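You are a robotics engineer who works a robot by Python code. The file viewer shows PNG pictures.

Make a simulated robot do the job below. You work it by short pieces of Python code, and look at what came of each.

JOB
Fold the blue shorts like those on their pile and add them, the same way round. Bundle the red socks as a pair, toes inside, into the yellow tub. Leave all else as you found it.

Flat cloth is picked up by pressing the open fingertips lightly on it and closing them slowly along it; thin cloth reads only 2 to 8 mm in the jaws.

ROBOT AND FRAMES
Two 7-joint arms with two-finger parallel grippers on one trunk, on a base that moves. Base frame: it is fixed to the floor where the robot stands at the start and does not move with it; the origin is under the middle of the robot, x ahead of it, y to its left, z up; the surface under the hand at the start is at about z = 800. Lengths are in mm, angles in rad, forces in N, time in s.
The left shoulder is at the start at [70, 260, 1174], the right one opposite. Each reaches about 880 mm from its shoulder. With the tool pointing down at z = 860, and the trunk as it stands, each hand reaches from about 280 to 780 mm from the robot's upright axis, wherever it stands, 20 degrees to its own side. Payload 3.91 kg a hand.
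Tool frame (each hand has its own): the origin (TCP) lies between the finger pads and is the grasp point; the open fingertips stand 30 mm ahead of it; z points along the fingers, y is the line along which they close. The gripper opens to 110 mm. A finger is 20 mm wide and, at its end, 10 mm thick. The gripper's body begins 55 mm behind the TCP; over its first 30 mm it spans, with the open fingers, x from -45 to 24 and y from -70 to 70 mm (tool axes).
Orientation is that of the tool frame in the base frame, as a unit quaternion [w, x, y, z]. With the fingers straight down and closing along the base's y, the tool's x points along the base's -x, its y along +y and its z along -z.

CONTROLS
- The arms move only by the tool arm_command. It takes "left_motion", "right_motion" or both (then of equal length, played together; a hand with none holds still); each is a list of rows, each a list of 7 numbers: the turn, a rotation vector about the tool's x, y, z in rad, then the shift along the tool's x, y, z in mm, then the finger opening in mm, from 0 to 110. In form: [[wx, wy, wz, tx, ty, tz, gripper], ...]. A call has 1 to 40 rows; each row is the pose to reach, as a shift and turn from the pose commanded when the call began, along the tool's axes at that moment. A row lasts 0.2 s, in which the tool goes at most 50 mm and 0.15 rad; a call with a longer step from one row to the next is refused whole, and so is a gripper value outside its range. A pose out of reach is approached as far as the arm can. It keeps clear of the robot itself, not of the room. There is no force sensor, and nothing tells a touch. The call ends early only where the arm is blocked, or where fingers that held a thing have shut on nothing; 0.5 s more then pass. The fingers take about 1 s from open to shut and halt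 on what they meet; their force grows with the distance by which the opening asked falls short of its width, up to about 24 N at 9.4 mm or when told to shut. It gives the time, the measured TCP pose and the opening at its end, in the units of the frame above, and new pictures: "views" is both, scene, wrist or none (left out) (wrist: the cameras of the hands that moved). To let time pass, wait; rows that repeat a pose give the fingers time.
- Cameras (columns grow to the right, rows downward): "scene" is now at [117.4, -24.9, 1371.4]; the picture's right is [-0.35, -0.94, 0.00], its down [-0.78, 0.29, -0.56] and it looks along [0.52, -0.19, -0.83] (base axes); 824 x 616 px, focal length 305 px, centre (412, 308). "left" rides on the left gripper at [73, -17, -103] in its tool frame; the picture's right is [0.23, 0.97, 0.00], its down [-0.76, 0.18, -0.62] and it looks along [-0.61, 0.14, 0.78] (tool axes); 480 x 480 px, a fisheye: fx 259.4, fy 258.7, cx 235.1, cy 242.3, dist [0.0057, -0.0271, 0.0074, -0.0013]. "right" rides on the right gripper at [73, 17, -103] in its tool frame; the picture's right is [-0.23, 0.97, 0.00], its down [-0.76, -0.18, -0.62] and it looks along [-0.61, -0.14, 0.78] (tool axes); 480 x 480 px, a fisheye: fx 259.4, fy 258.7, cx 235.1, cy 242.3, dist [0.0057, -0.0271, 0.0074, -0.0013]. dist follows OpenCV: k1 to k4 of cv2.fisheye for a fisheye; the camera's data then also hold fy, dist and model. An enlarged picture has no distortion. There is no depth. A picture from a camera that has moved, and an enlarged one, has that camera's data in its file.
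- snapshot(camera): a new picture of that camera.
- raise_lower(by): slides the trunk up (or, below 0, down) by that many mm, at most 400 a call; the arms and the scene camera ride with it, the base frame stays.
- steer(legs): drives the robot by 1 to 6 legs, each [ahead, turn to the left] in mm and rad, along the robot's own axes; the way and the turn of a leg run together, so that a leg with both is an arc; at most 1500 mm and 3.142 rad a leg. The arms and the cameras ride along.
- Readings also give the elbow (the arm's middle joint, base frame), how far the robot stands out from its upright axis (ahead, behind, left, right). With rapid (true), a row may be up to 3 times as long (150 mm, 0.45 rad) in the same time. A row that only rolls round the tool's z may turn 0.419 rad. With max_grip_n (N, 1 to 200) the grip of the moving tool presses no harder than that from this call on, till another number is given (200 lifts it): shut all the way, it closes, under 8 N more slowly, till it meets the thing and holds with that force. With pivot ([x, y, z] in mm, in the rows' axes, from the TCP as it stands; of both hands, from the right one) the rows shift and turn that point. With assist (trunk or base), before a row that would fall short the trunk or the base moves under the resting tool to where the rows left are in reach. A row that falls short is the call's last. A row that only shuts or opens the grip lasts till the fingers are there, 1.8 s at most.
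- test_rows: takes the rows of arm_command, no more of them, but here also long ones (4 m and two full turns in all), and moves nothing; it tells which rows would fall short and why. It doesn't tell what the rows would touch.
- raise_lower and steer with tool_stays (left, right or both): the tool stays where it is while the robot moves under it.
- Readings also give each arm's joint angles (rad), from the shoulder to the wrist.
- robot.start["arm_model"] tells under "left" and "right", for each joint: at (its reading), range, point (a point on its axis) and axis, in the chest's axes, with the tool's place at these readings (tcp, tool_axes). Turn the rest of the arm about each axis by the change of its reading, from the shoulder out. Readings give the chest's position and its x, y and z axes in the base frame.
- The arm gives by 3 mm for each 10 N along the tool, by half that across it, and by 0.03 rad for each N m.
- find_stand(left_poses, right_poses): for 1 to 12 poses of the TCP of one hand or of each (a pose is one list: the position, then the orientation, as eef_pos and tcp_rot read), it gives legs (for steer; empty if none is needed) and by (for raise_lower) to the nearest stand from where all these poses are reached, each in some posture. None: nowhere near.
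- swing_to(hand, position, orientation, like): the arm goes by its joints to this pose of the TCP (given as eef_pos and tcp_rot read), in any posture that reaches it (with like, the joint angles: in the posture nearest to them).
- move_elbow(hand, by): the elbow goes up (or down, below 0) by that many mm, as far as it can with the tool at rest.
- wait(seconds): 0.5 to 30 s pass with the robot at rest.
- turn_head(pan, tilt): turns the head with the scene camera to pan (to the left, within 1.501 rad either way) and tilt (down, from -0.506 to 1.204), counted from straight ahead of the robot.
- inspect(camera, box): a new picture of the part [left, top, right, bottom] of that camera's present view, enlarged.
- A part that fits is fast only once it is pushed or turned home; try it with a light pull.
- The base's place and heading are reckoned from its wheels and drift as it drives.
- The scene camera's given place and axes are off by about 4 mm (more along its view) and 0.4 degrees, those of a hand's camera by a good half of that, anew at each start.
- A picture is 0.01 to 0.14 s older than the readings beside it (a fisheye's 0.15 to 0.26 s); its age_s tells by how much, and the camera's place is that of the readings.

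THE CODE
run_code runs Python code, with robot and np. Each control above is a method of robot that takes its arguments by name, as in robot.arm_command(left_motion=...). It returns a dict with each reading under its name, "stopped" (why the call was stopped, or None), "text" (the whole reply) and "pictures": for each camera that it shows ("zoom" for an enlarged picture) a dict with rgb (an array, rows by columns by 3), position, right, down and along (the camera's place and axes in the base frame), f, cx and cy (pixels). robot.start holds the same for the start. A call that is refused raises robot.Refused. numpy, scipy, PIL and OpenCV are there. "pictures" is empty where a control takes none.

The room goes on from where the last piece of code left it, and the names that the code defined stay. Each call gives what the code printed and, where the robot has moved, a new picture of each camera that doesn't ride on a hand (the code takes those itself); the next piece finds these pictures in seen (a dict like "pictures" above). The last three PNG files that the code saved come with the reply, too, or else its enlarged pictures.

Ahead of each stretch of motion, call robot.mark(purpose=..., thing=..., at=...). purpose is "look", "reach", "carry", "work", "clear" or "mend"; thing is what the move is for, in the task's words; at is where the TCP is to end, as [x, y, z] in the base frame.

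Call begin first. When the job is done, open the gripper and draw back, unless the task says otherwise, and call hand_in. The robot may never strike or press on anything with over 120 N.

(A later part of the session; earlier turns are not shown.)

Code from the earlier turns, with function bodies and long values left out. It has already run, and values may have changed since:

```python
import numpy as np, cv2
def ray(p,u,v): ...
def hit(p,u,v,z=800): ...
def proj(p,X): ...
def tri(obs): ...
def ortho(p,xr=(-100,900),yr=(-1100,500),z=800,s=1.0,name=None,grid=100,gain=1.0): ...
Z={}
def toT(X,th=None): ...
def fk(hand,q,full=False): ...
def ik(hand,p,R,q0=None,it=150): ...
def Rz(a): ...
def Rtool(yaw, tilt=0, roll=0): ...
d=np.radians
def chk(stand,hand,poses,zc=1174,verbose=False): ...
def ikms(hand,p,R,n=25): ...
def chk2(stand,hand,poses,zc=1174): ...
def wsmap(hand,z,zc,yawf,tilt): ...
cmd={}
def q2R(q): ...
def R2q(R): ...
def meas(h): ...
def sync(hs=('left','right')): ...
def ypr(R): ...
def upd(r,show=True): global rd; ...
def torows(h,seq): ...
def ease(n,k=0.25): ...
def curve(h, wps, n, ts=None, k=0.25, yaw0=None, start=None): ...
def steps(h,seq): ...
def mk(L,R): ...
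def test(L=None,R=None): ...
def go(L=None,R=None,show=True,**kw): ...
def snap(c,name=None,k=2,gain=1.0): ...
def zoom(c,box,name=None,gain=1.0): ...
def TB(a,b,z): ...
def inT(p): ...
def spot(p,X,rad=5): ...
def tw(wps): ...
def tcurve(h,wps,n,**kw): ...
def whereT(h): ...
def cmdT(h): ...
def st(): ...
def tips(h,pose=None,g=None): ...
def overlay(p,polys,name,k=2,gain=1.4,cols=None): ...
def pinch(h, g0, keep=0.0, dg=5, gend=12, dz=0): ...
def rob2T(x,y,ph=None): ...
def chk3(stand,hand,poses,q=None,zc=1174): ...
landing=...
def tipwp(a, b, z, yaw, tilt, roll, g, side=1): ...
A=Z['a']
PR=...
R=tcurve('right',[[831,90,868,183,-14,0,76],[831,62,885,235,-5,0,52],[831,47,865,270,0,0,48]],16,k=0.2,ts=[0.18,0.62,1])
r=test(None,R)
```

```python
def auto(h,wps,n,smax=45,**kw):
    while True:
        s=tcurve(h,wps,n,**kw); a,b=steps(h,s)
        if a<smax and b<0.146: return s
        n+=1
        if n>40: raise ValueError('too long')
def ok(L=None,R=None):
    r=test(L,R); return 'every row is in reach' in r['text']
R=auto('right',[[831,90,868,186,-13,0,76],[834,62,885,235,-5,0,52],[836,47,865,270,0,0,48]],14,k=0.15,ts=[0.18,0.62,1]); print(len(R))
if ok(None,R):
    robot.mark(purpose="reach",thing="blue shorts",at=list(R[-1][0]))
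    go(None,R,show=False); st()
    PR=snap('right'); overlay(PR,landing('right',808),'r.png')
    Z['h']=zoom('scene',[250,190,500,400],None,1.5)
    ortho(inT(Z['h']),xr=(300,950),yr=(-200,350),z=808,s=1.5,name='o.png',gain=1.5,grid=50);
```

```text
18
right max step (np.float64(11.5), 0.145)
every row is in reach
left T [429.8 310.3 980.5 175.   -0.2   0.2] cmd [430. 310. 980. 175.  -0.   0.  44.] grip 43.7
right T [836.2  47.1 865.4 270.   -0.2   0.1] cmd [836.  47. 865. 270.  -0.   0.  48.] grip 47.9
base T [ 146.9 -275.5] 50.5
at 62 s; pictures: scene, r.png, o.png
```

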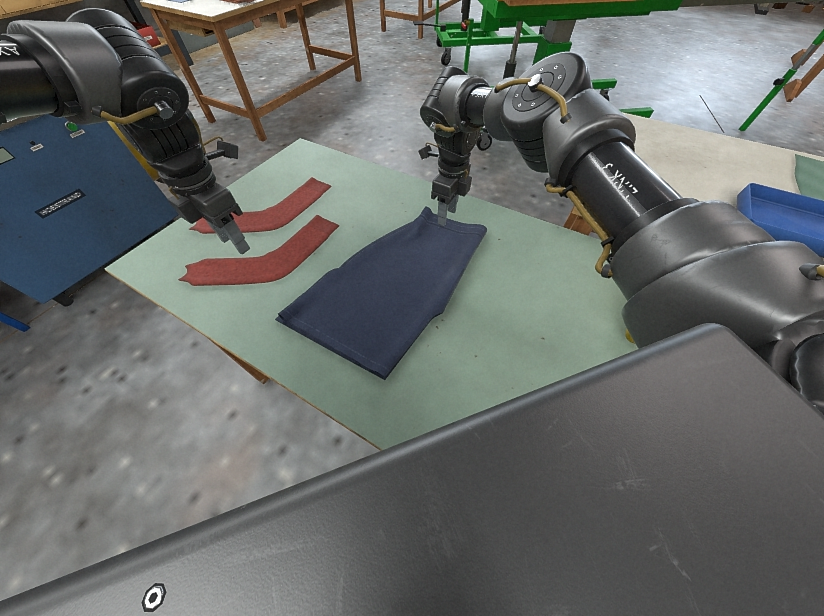

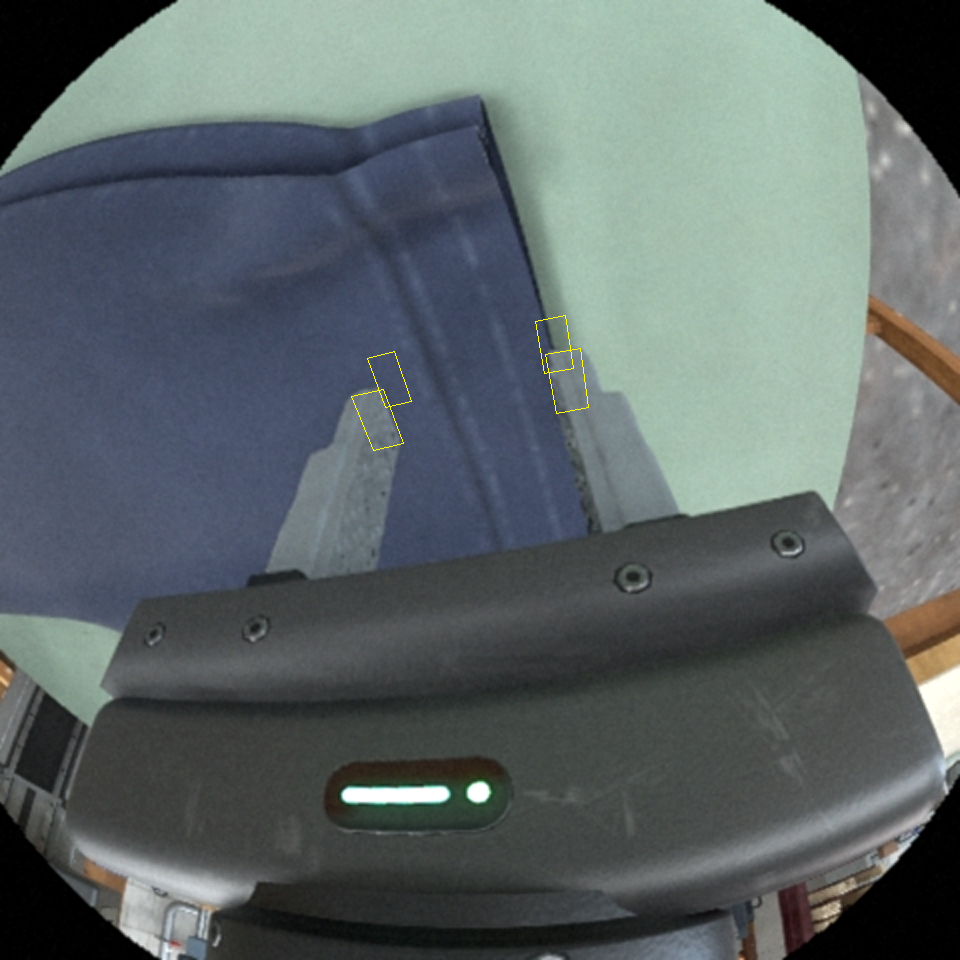

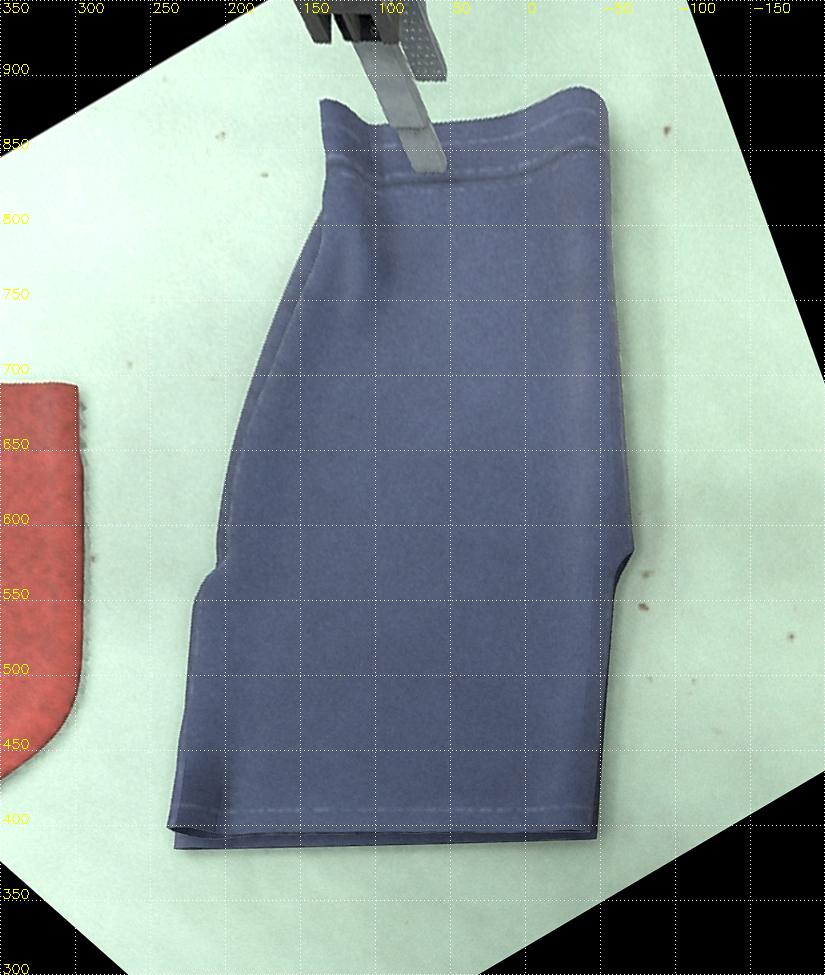

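```python
R=auto('right',[[832,47,833,270,0,0,48]],6,k=0.5)
if ok(None,R):
    robot.mark(purpose="reach",thing="blue shorts",at=list(R[-1][0]))
    go(None,R,show=False); st()
    snap('right','r0.png',gain=1.4)
    if whereT('right')[2]>834.5:
        R=pinch('right',48,keep=-1,dz=0.3,gend=17)
        R[-1]=(R[-3][0]+(R[-1][0]-R[-3][0])*0.4,R[-1][1],0); R[-2]=R[-1]
        print([(toT(s[0]).round(),s[2]) for s in R])
        go(None,R,show=False); st()
        PR=snap('right','r.png',gain=1.4)
        zoom('scene',[405,195,500,260],'z2.png',1.7)
```

```text
right max step (np.float64(8.1), 0.0)
every row is in reach
left T [429.4 309.9 980.5 175.   -0.1   0.1] cmd [430. 310. 980. 175.  -0.   0.  44.] grip 43.7
right T [832.   46.7 835.4 269.8  -0.2   0.3] cmd [832.  47. 833. 270.  -0.   0.  48.] grip 47.9
base T [ 146.9 -275.5] 50.5
[(array([830.,  47.]), np.float64(43.0)), (array([827.,  47.]), np.float64(38.0)), (array([824.,  47.]), np.float64(33.0)), (array([822.,  47.]), np.float64(28.0)), (array([820.,  47.]), np.float64(23.0)), (array([817.,  47.]), np.float64(18.0)), (array([815.,  47.]), 0), (array([815.,  47.]), 0)]
left T [429.5 309.8 980.5 175.   -0.1   0.1] cmd [430. 310. 980. 175.  -0.   0.  44.] grip 43.7
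right T [815.8  47.2 836.2 269.7  -0.1   0.1] cmd [814.6  47.  833.3 270.   -0.    0.    0. ] grip 11.0
base T [ 146.9 -275.5] 50.5
at 66 s; pictures: scene, r0.png, r.png, z2.png
```

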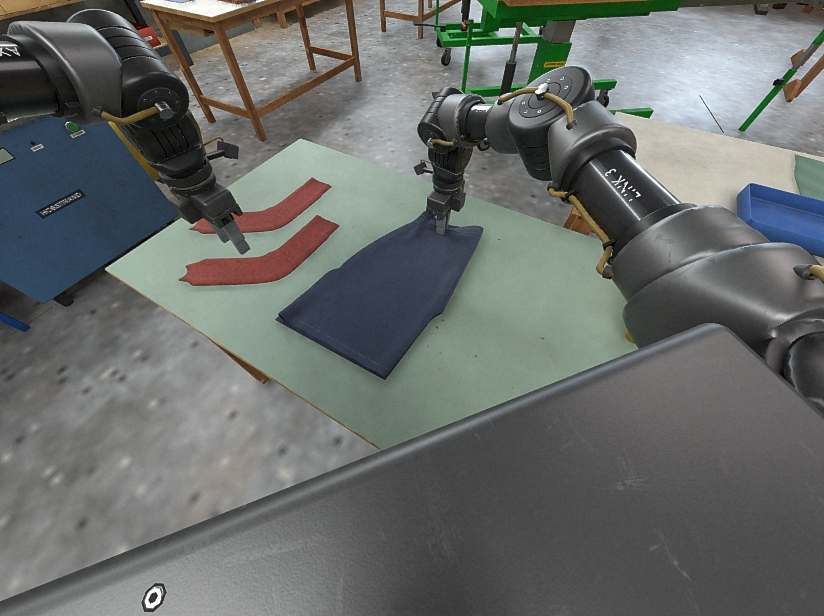

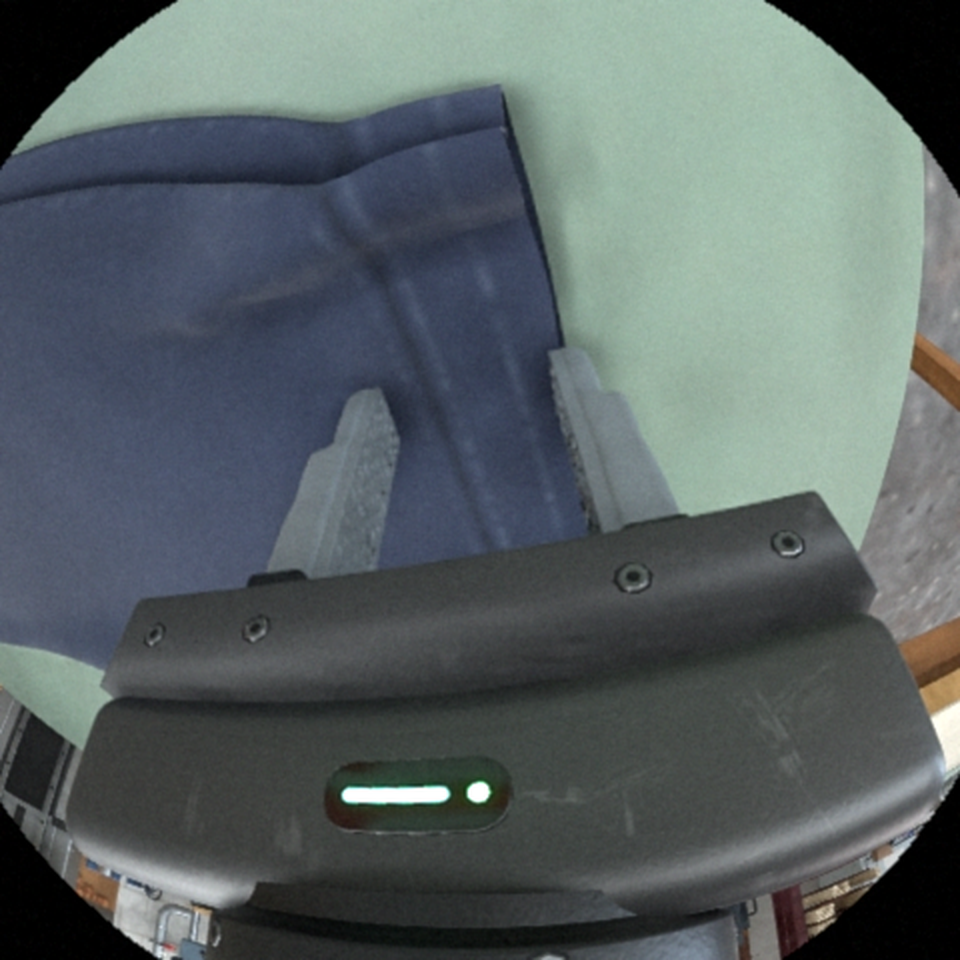

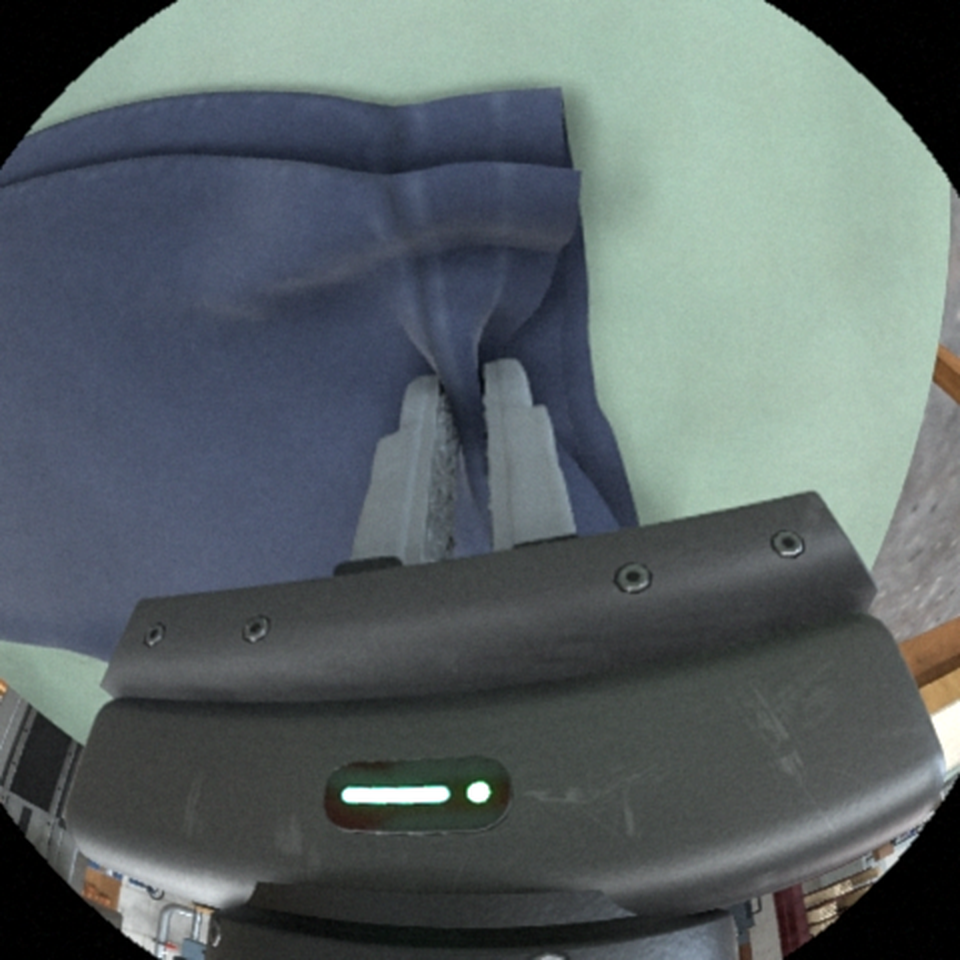

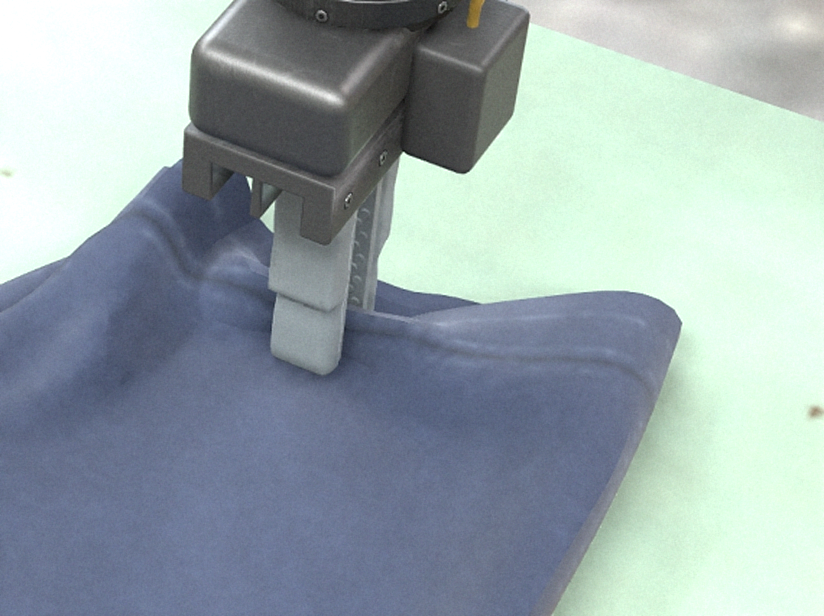

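```python
R=auto('right',[[800,47,870,270,0,0,0],[765,47,905,270,0,0,0]],8,k=0.45)
if ok(None,R):
    robot.mark(purpose="work",thing="blue shorts",at=list(R[-1][0]))
    go(None,R,show=False); st()
    PR=snap('right','r.png',gain=1.4)
    zoom('scene',[350,170,520,300],'z2.png',1.7)
```

```text
right max step (np.float64(16.0), 0.0)
every row is in reach
left T [429.8 310.  980.3 175.   -0.2   0.2] cmd [430. 310. 980. 175.  -0.   0.  44.] grip 43.7
right T [765.4  46.8 905.7 269.8  -0.1  -0.1] cmd [765.  47. 905. 270.  -0.   0.   0.] grip 10.3
base T [ 146.9 -275.5] 50.5
at 68 s; pictures: scene, r.png, z2.png
```

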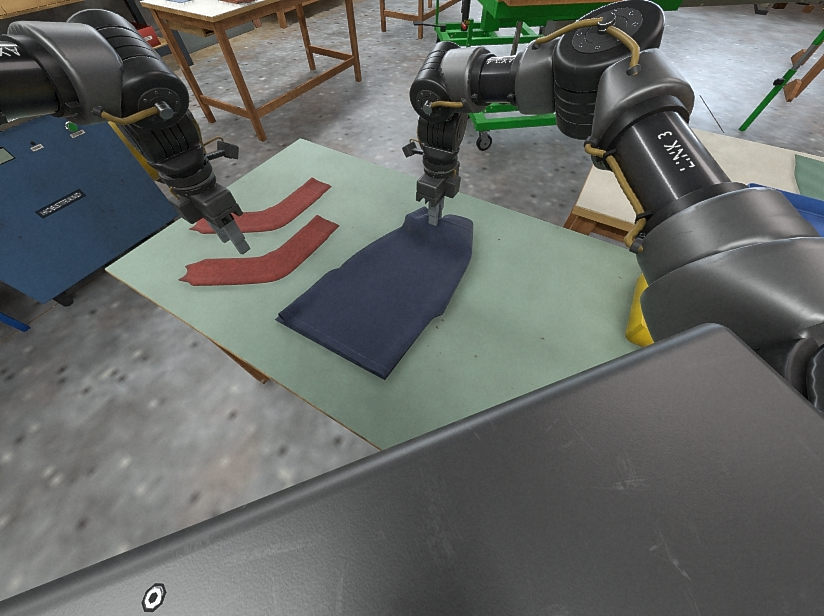

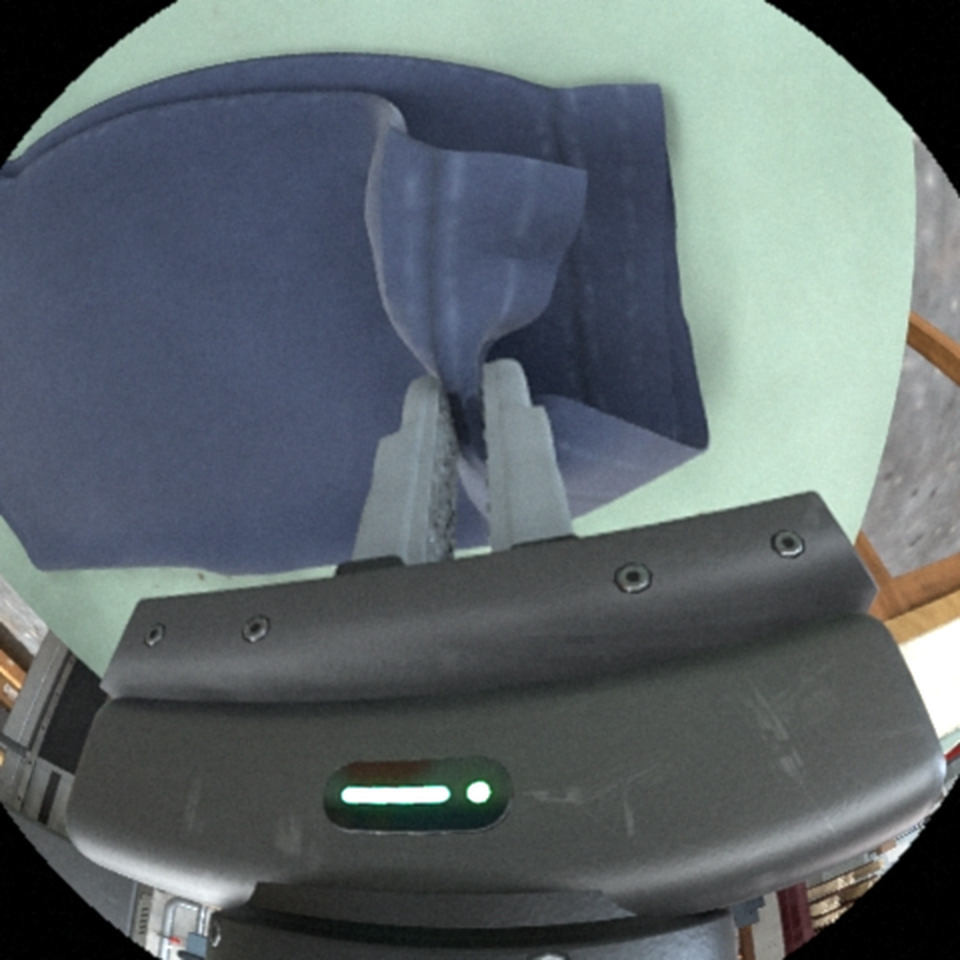

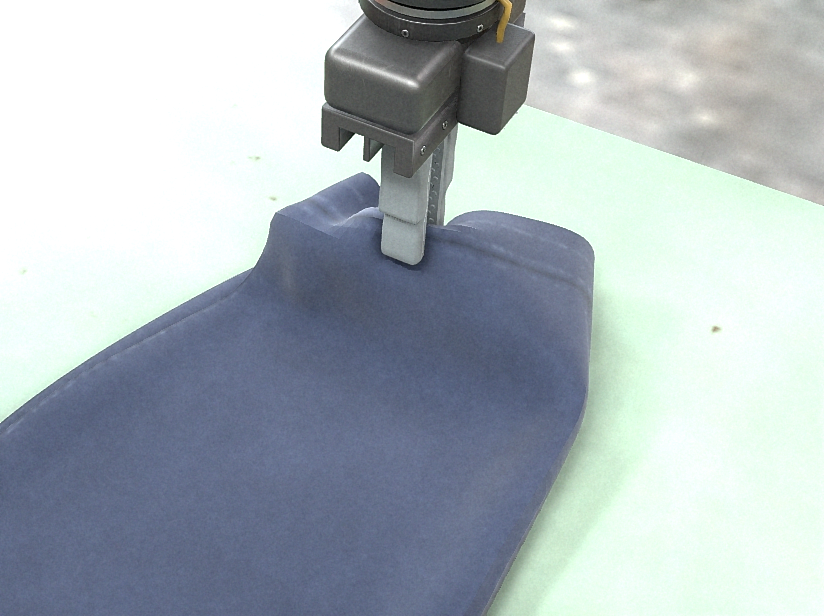

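```python
def wp2row(w):
    w=tw([w])[0]; return (np.array(w[:3]),Rtool(*d(w[3:6])),w[6])
def edgewp(aM,b,g,diff,zT,yaw=270,tilt=0):
    # inner tip of the -y finger at (aM,b); +y finger lower by diff, its lowest corner at zT
    rho=np.degrees(np.arcsin(diff/(g+10)))
    return tipwp(aM,b,zT+diff,yaw,tilt,-rho,g,side=-1)
R=auto('right',[[800,47,868,270,0,0,0],[815,47,835,270,0,0,0]],7,k=0.45)
for g,df,zT in [(20,0,805),(28,0,805),(36,0,805),(44,0,805),(52,1,804),(60,3,802),(68,5.3,799),(68,5.3,797.7)]:
    R.append(wp2row(edgewp(809,47,g,df,zT)))
if ok(None,R):
    robot.mark(purpose="mend",thing="blue shorts",at=list(R[-1][0]))
    go(None,R,show=False); st()
    PR=snap('right','r.png',gain=1.4)
    print([t[:,2].round(1) for t in tips('right')])
    zoom('scene',[405,195,500,260],'z2.png',1.7)
```

```text
right max step (np.float64(17.9), 0.027)
every row is in reach
left T [429.2 309.8 980.6 175.   -0.1   0.1] cmd [430. 310. 980. 175.  -0.   0.  44.] grip 43.7
right T [844.3  46.5 833.4 269.8  -0.2  -4.1] cmd [845.   47.  830.6 270.   -0.   -3.9  68. ] grip 67.6
base T [ 146.9 -275.5] 50.5
[array([801. , 801.1, 800.4, 800.3]), array([805.9, 805.9, 806.6, 806.6])]
at 71 s; pictures: scene, r.png, z2.png
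```

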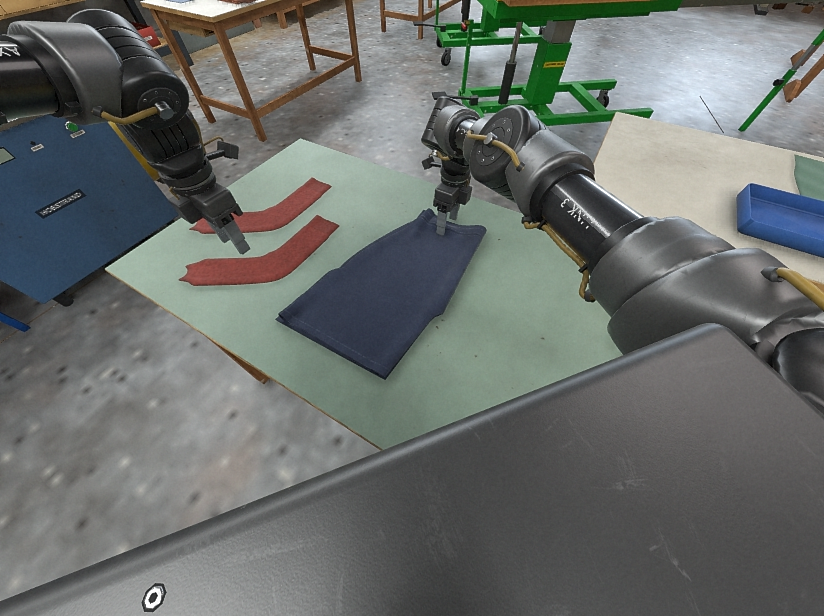

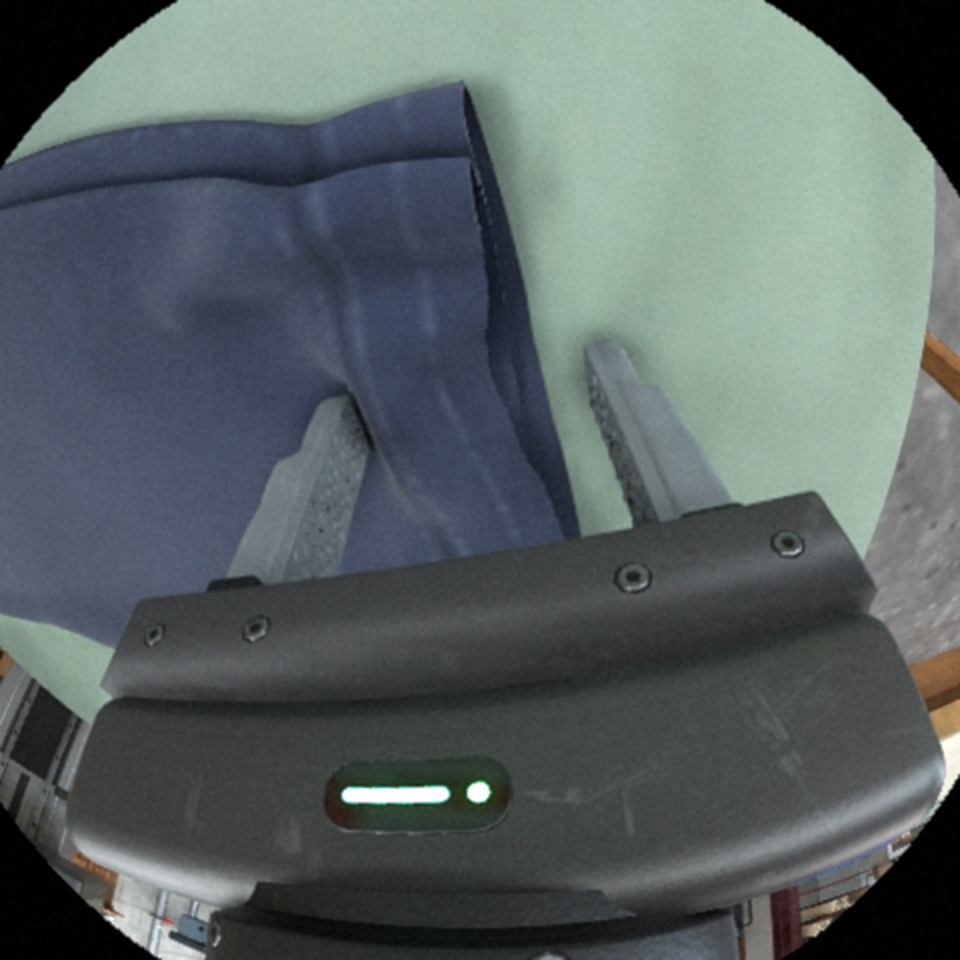

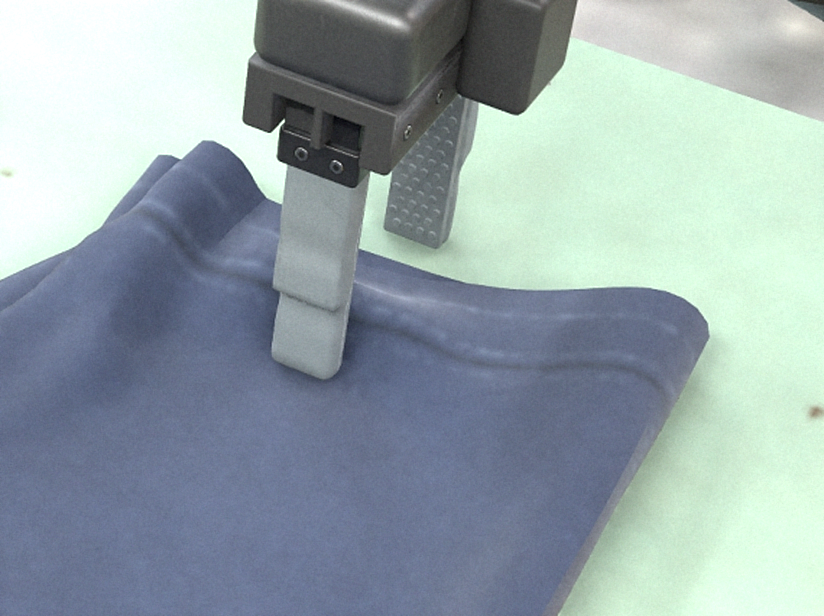

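```python
R=[wp2row(edgewp(809,47,g,df,zT)) for g,df,zT in [(62,5.6,797.6),(56,5.8,797.5),(51,5.8,797.5),(46,5.8,797.5),(41,5.8,797.5),(36,5.8,797.5),(31,5.6,797.7),(26,5.2,798),(21,4.6,798.5)]]
e=wp2row(edgewp(809,47,17,4.0,799)); R+=[(e[0],e[1],0)]*2
if ok(None,R):
    robot.mark(purpose="mend",thing="blue shorts",at=list(R[-1][0]))
    go(None,R,show=False); st()
    PR=snap('right','r.png',gain=1.4)
    print([t[:,2].round(1) for t in tips('right')])
    zoom('scene',[405,195,500,260],'z2.png',1.7)
```

```text
right max step (np.float64(2.7), 0.012)
every row is in reach
left T [429.  309.5 980.7 175.   -0.1   0.1] cmd [430. 310. 980. 175.  -0.   0.  44.] grip 43.7
right T [822.6  46.7 835.6 270.1  -0.2  -8.4] cmd [821.9  47.  831.4 270.   -0.   -8.5   0. ] grip 11.0
base T [ 146.9 -275.5] 50.5
[array([805.1, 805.2, 803.7, 803.6]), array([806.7, 806.8, 808.2, 808.2])]
at 74 s; pictures: scene, r.png, z2.png
```

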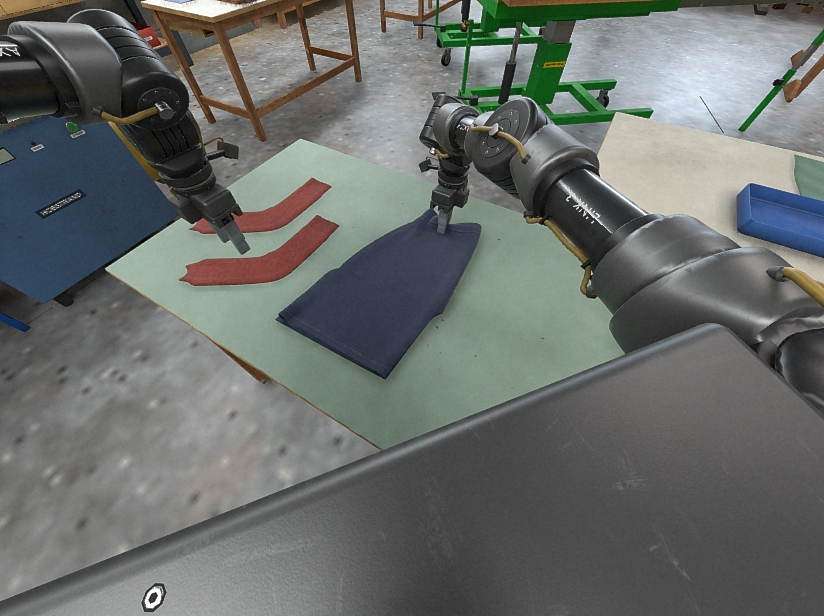

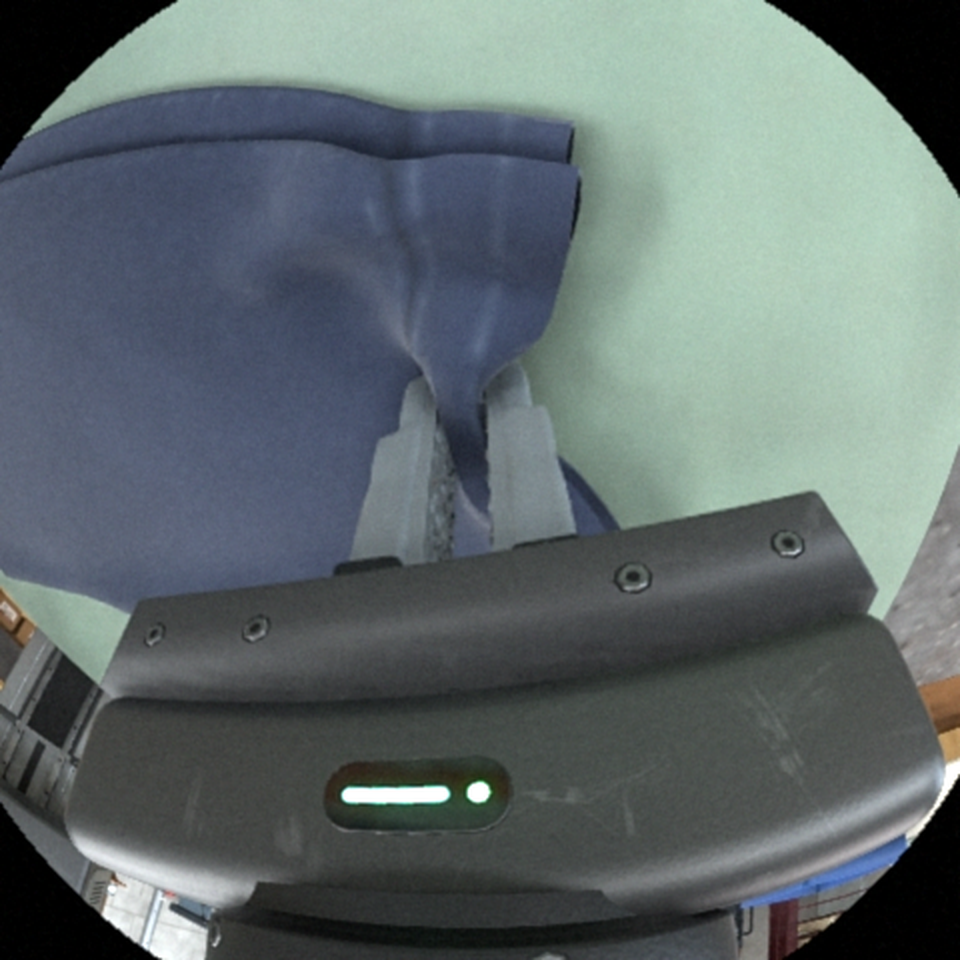

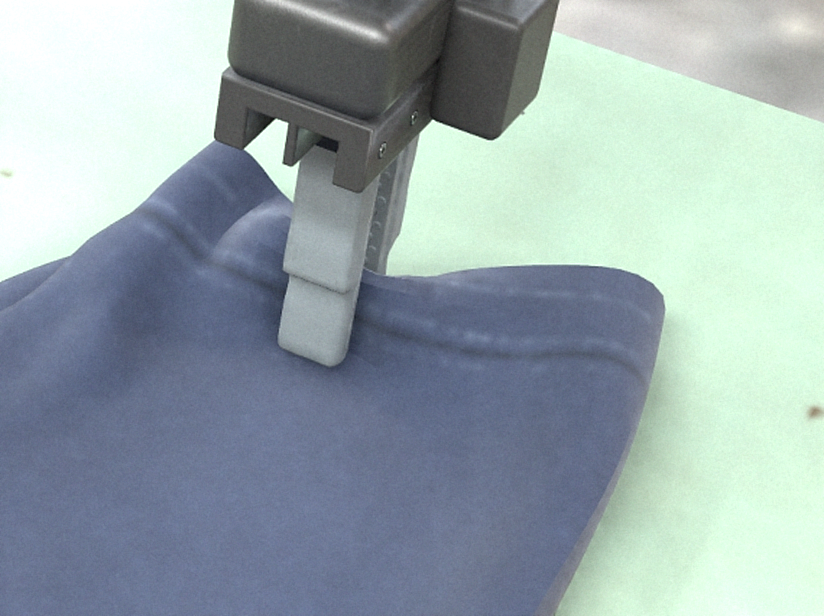

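```python
R=auto('right',[[803,47,872,270,0,-7,0],[735,47,935,270,0,-3,0]],9,k=0.45)
if ok(None,R):
    robot.mark(purpose="work",thing="blue shorts",at=list(R[-1][0]))
    go(None,R,show=False); st()
    PR=snap('right','r.png',gain=1.4)
    zoom('scene',[350,170,520,300],'z2.png',1.7)
```

```text
right max step (np.float64(22.2), 0.017)
every row is in reach
left T [430.  310.  980.1 175.   -0.2   0.2] cmd [430. 310. 980. 175.  -0.   0.  44.] grip 43.7
right T [735.1  46.9 935.3 270.1   0.1  -3.2] cmd [735.  47. 935. 270.  -0.  -3.   0.] grip 10.6
base T [ 146.9 -275.5] 50.5
at 77 s; pictures: scene, r.png, z2.png
```

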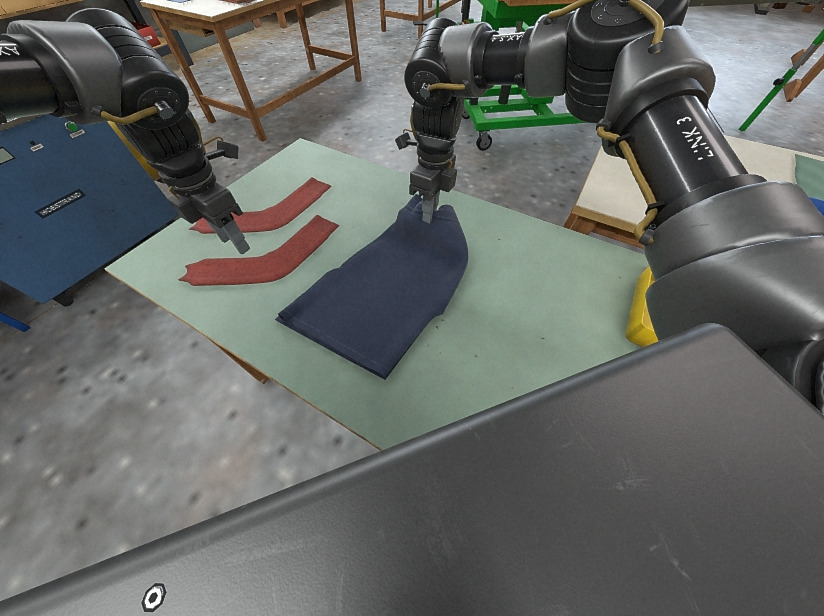

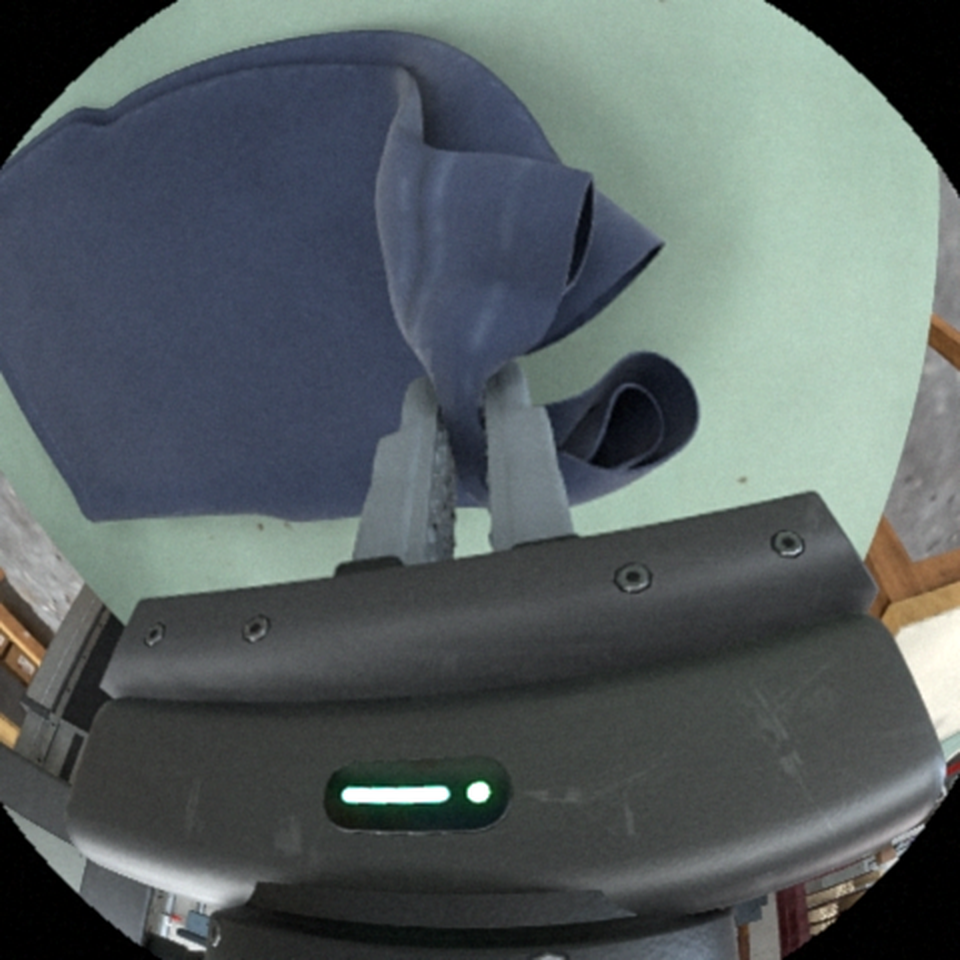

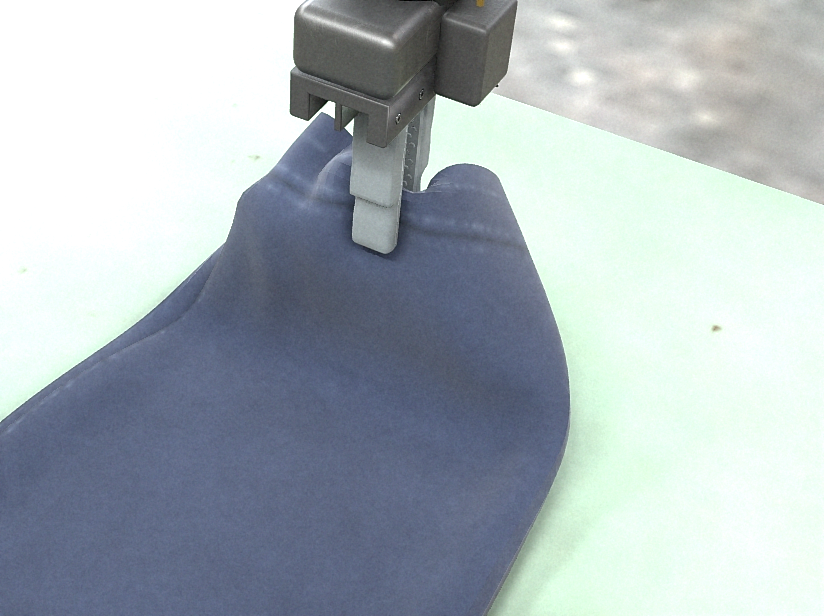

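```python
def foldpath(roll,aend=373,n=22):
    return auto('right',[[660,47,995,270,0,5,0],[590,47,1025,270,0,14,0],[480,47,965,270,0,roll*0.8,0],[aend-30*np.sin(d(roll)),47,826+30*np.cos(d(roll)),270,0,roll,0]],n,k=0.25)
for roll in (25,32,38,45):
    print(roll); test(None,foldpath(roll))
```

```text
25
right max step (np.float64(29.0), 0.052)
right hand would fall short: row 20, 21, 22 (row 20: joint 2, 5 at its end (1 is at the shoulder); short by 8.0 mm and 0.0 rad; the last pose is in reach with the trunk moved by 150.0 mm; with assist the robot looks for a place from which the rows are in reach)
32
right max step (np.float64(27.5), 0.051)
right hand would fall short: row 18, 19, 20, 21, 22 (row 18: joint 2, 5 at its end (1 is at the shoulder); short by 11.0 mm and 0.017 rad; the last pose is in reach with the trunk moved by 200.0 mm; with assist the robot looks for a place from which the rows are in reach)
38
right max step (np.float64(28.1), 0.061)
right hand would fall short: row 17, 18, 19, 20, 21, 22 (row 17: the arm would meet the robot's body; short by 26.0 mm and 0.017 rad; the last pose is in reach with the trunk moved by 200.0 mm; with assist the robot looks for a place from which the rows are in reach)
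45
right max step (np.float64(29.4), 0.076)
right hand would fall short: row 16, 17, 18, 19, 20, 21, 22 (row 16: the arm would meet the robot's body; short by 25.0 mm and 0.035 rad; no clear posture reaches the last pose from here; it does with the base -200.0 mm ahead and 0.0 to the left; it does with the tool turned by [0.227, 0.471, 0.0] rad about the base axes; with assist the robot looks for a place from which the rows are in reach)
at 77 s; pictures: scene
```

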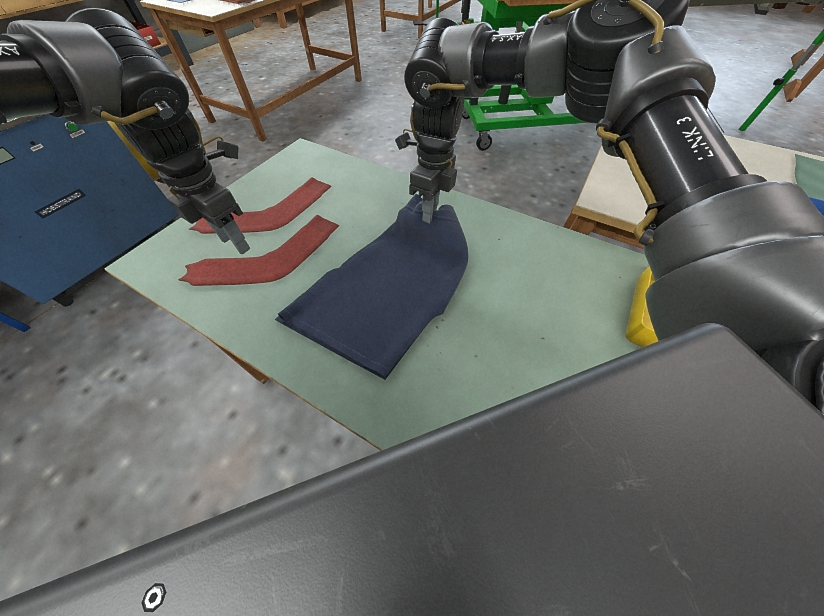

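```python
robot.mark(purpose="work",thing="blue shorts",at=list(cmd['right'][0]))
r=robot.steer(legs=[[0,float(d(17))]],tool_stays='right'); upd(r,False); sync(); st()
S6=r['pictures']['scene']
Z['h']=zoom('scene',[330,180,600,400],'z.png',1.5)
ortho(inT(Z['h']),xr=(300,950),yr=(-200,350),z=806,s=1.5,name='o.png',gain=1.5,grid=50);
for roll in (38,45):
    print(roll); test(None,foldpath(roll))
```

```text
left T [248.1 368.2 980.6 192.   -0.1   0.2] cmd [248.1 368.2 980.6 192.   -0.1   0.2  44. ] grip 43.7
right T [735.9  45.6 935.  269.8  -0.2  -3.1] cmd [735.9  45.6 935.  269.8  -0.2  -3.1   0. ] grip 10.6
base T [ 139.6 -273.4] 67.5
38
right max step (np.float64(28.2), 0.061)
right hand would fall short: row 21, 22 (row 21: joint 2, 5 at its end (1 is at the shoulder); short by 8.0 mm and 0.017 rad; the last pose is in reach with the trunk moved by -200.0 mm; with assist the robot looks for a place from which the rows are in reach)
45
right max step (np.float64(29.5), 0.076)
right hand would fall short: row 19, 20, 21, 22 (row 19: joint 2, 5 at its end (1 is at the shoulder); short by 22.0 mm and 0.017 rad; the last pose is in reach with the trunk moved by 250.0 mm; with assist the robot looks for a place from which the rows are in reach)
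at 80 s; pictures: scene, z.png, o.png
```

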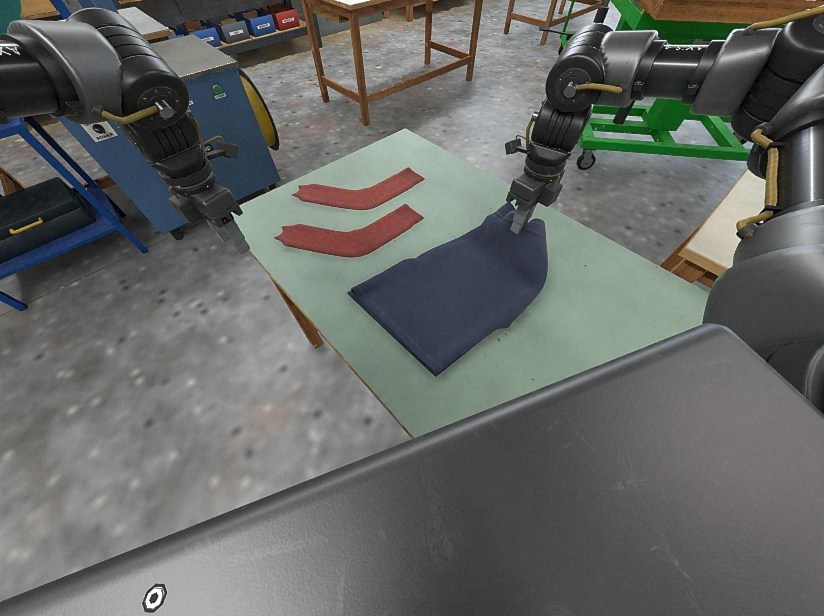

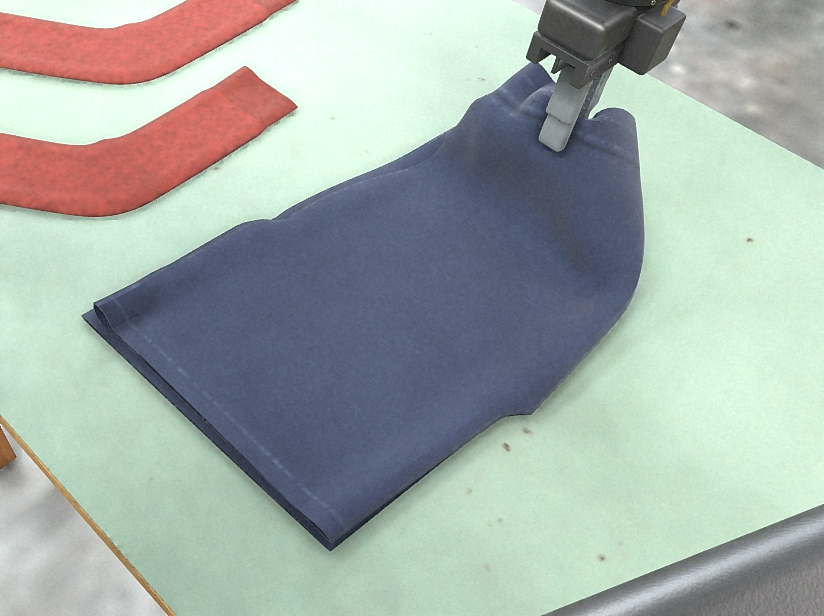

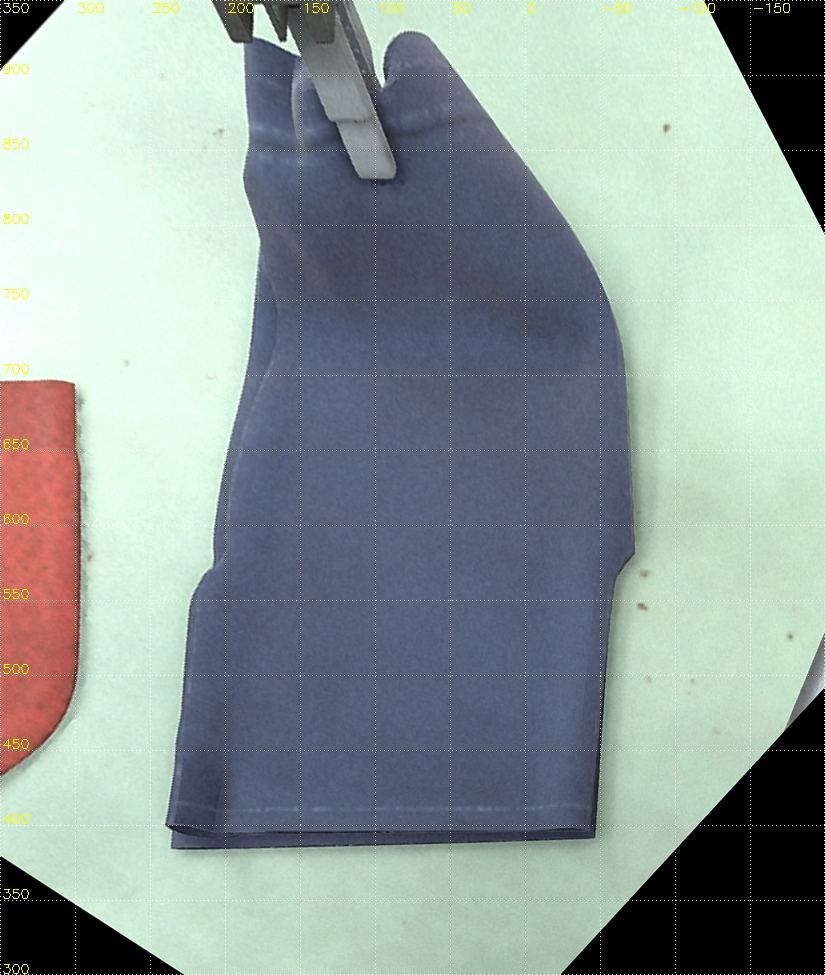

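```python
def foldpath(roll,aend=371,n=22):
    return auto('right',[[660,44,995,270,0,7,0],[585,41,1022,270,0,18,0],[475,38,962,271,0,roll*0.95,0],[aend-30*np.sin(d(roll)),35,828+30*np.cos(d(roll)),271,0,roll,0]],n,k=0.25)
for roll in (34,31,28):
    R=foldpath(roll)
    if ok(None,R):
        robot.mark(purpose="work",thing="blue shorts",at=list(R[-1][0]))
        go(None,R,show=False); st()
        PR=snap('right','r.png',gain=1.4)
        Z['h']=zoom('scene',[320,220,550,400],'z.png',1.6)
        PL=snap('left','l.png',gain=1.4)
        break
```

```text
right max step (np.float64(28.6), 0.061)
every row is in reach
left T [247.8 368.4 980.7 192.   -0.1   0.2] cmd [248.1 368.2 980.6 192.   -0.1   0.2  44. ] grip 43.7
right T [353.9  35.7 852.7 270.7  -0.   33.9] cmd [354.2  35.  852.9 271.   -0.   34.    0. ] grip 10.3
base T [ 139.6 -273.4] 67.5
at 85 s; pictures: scene, r.png, z.png, l.png
```

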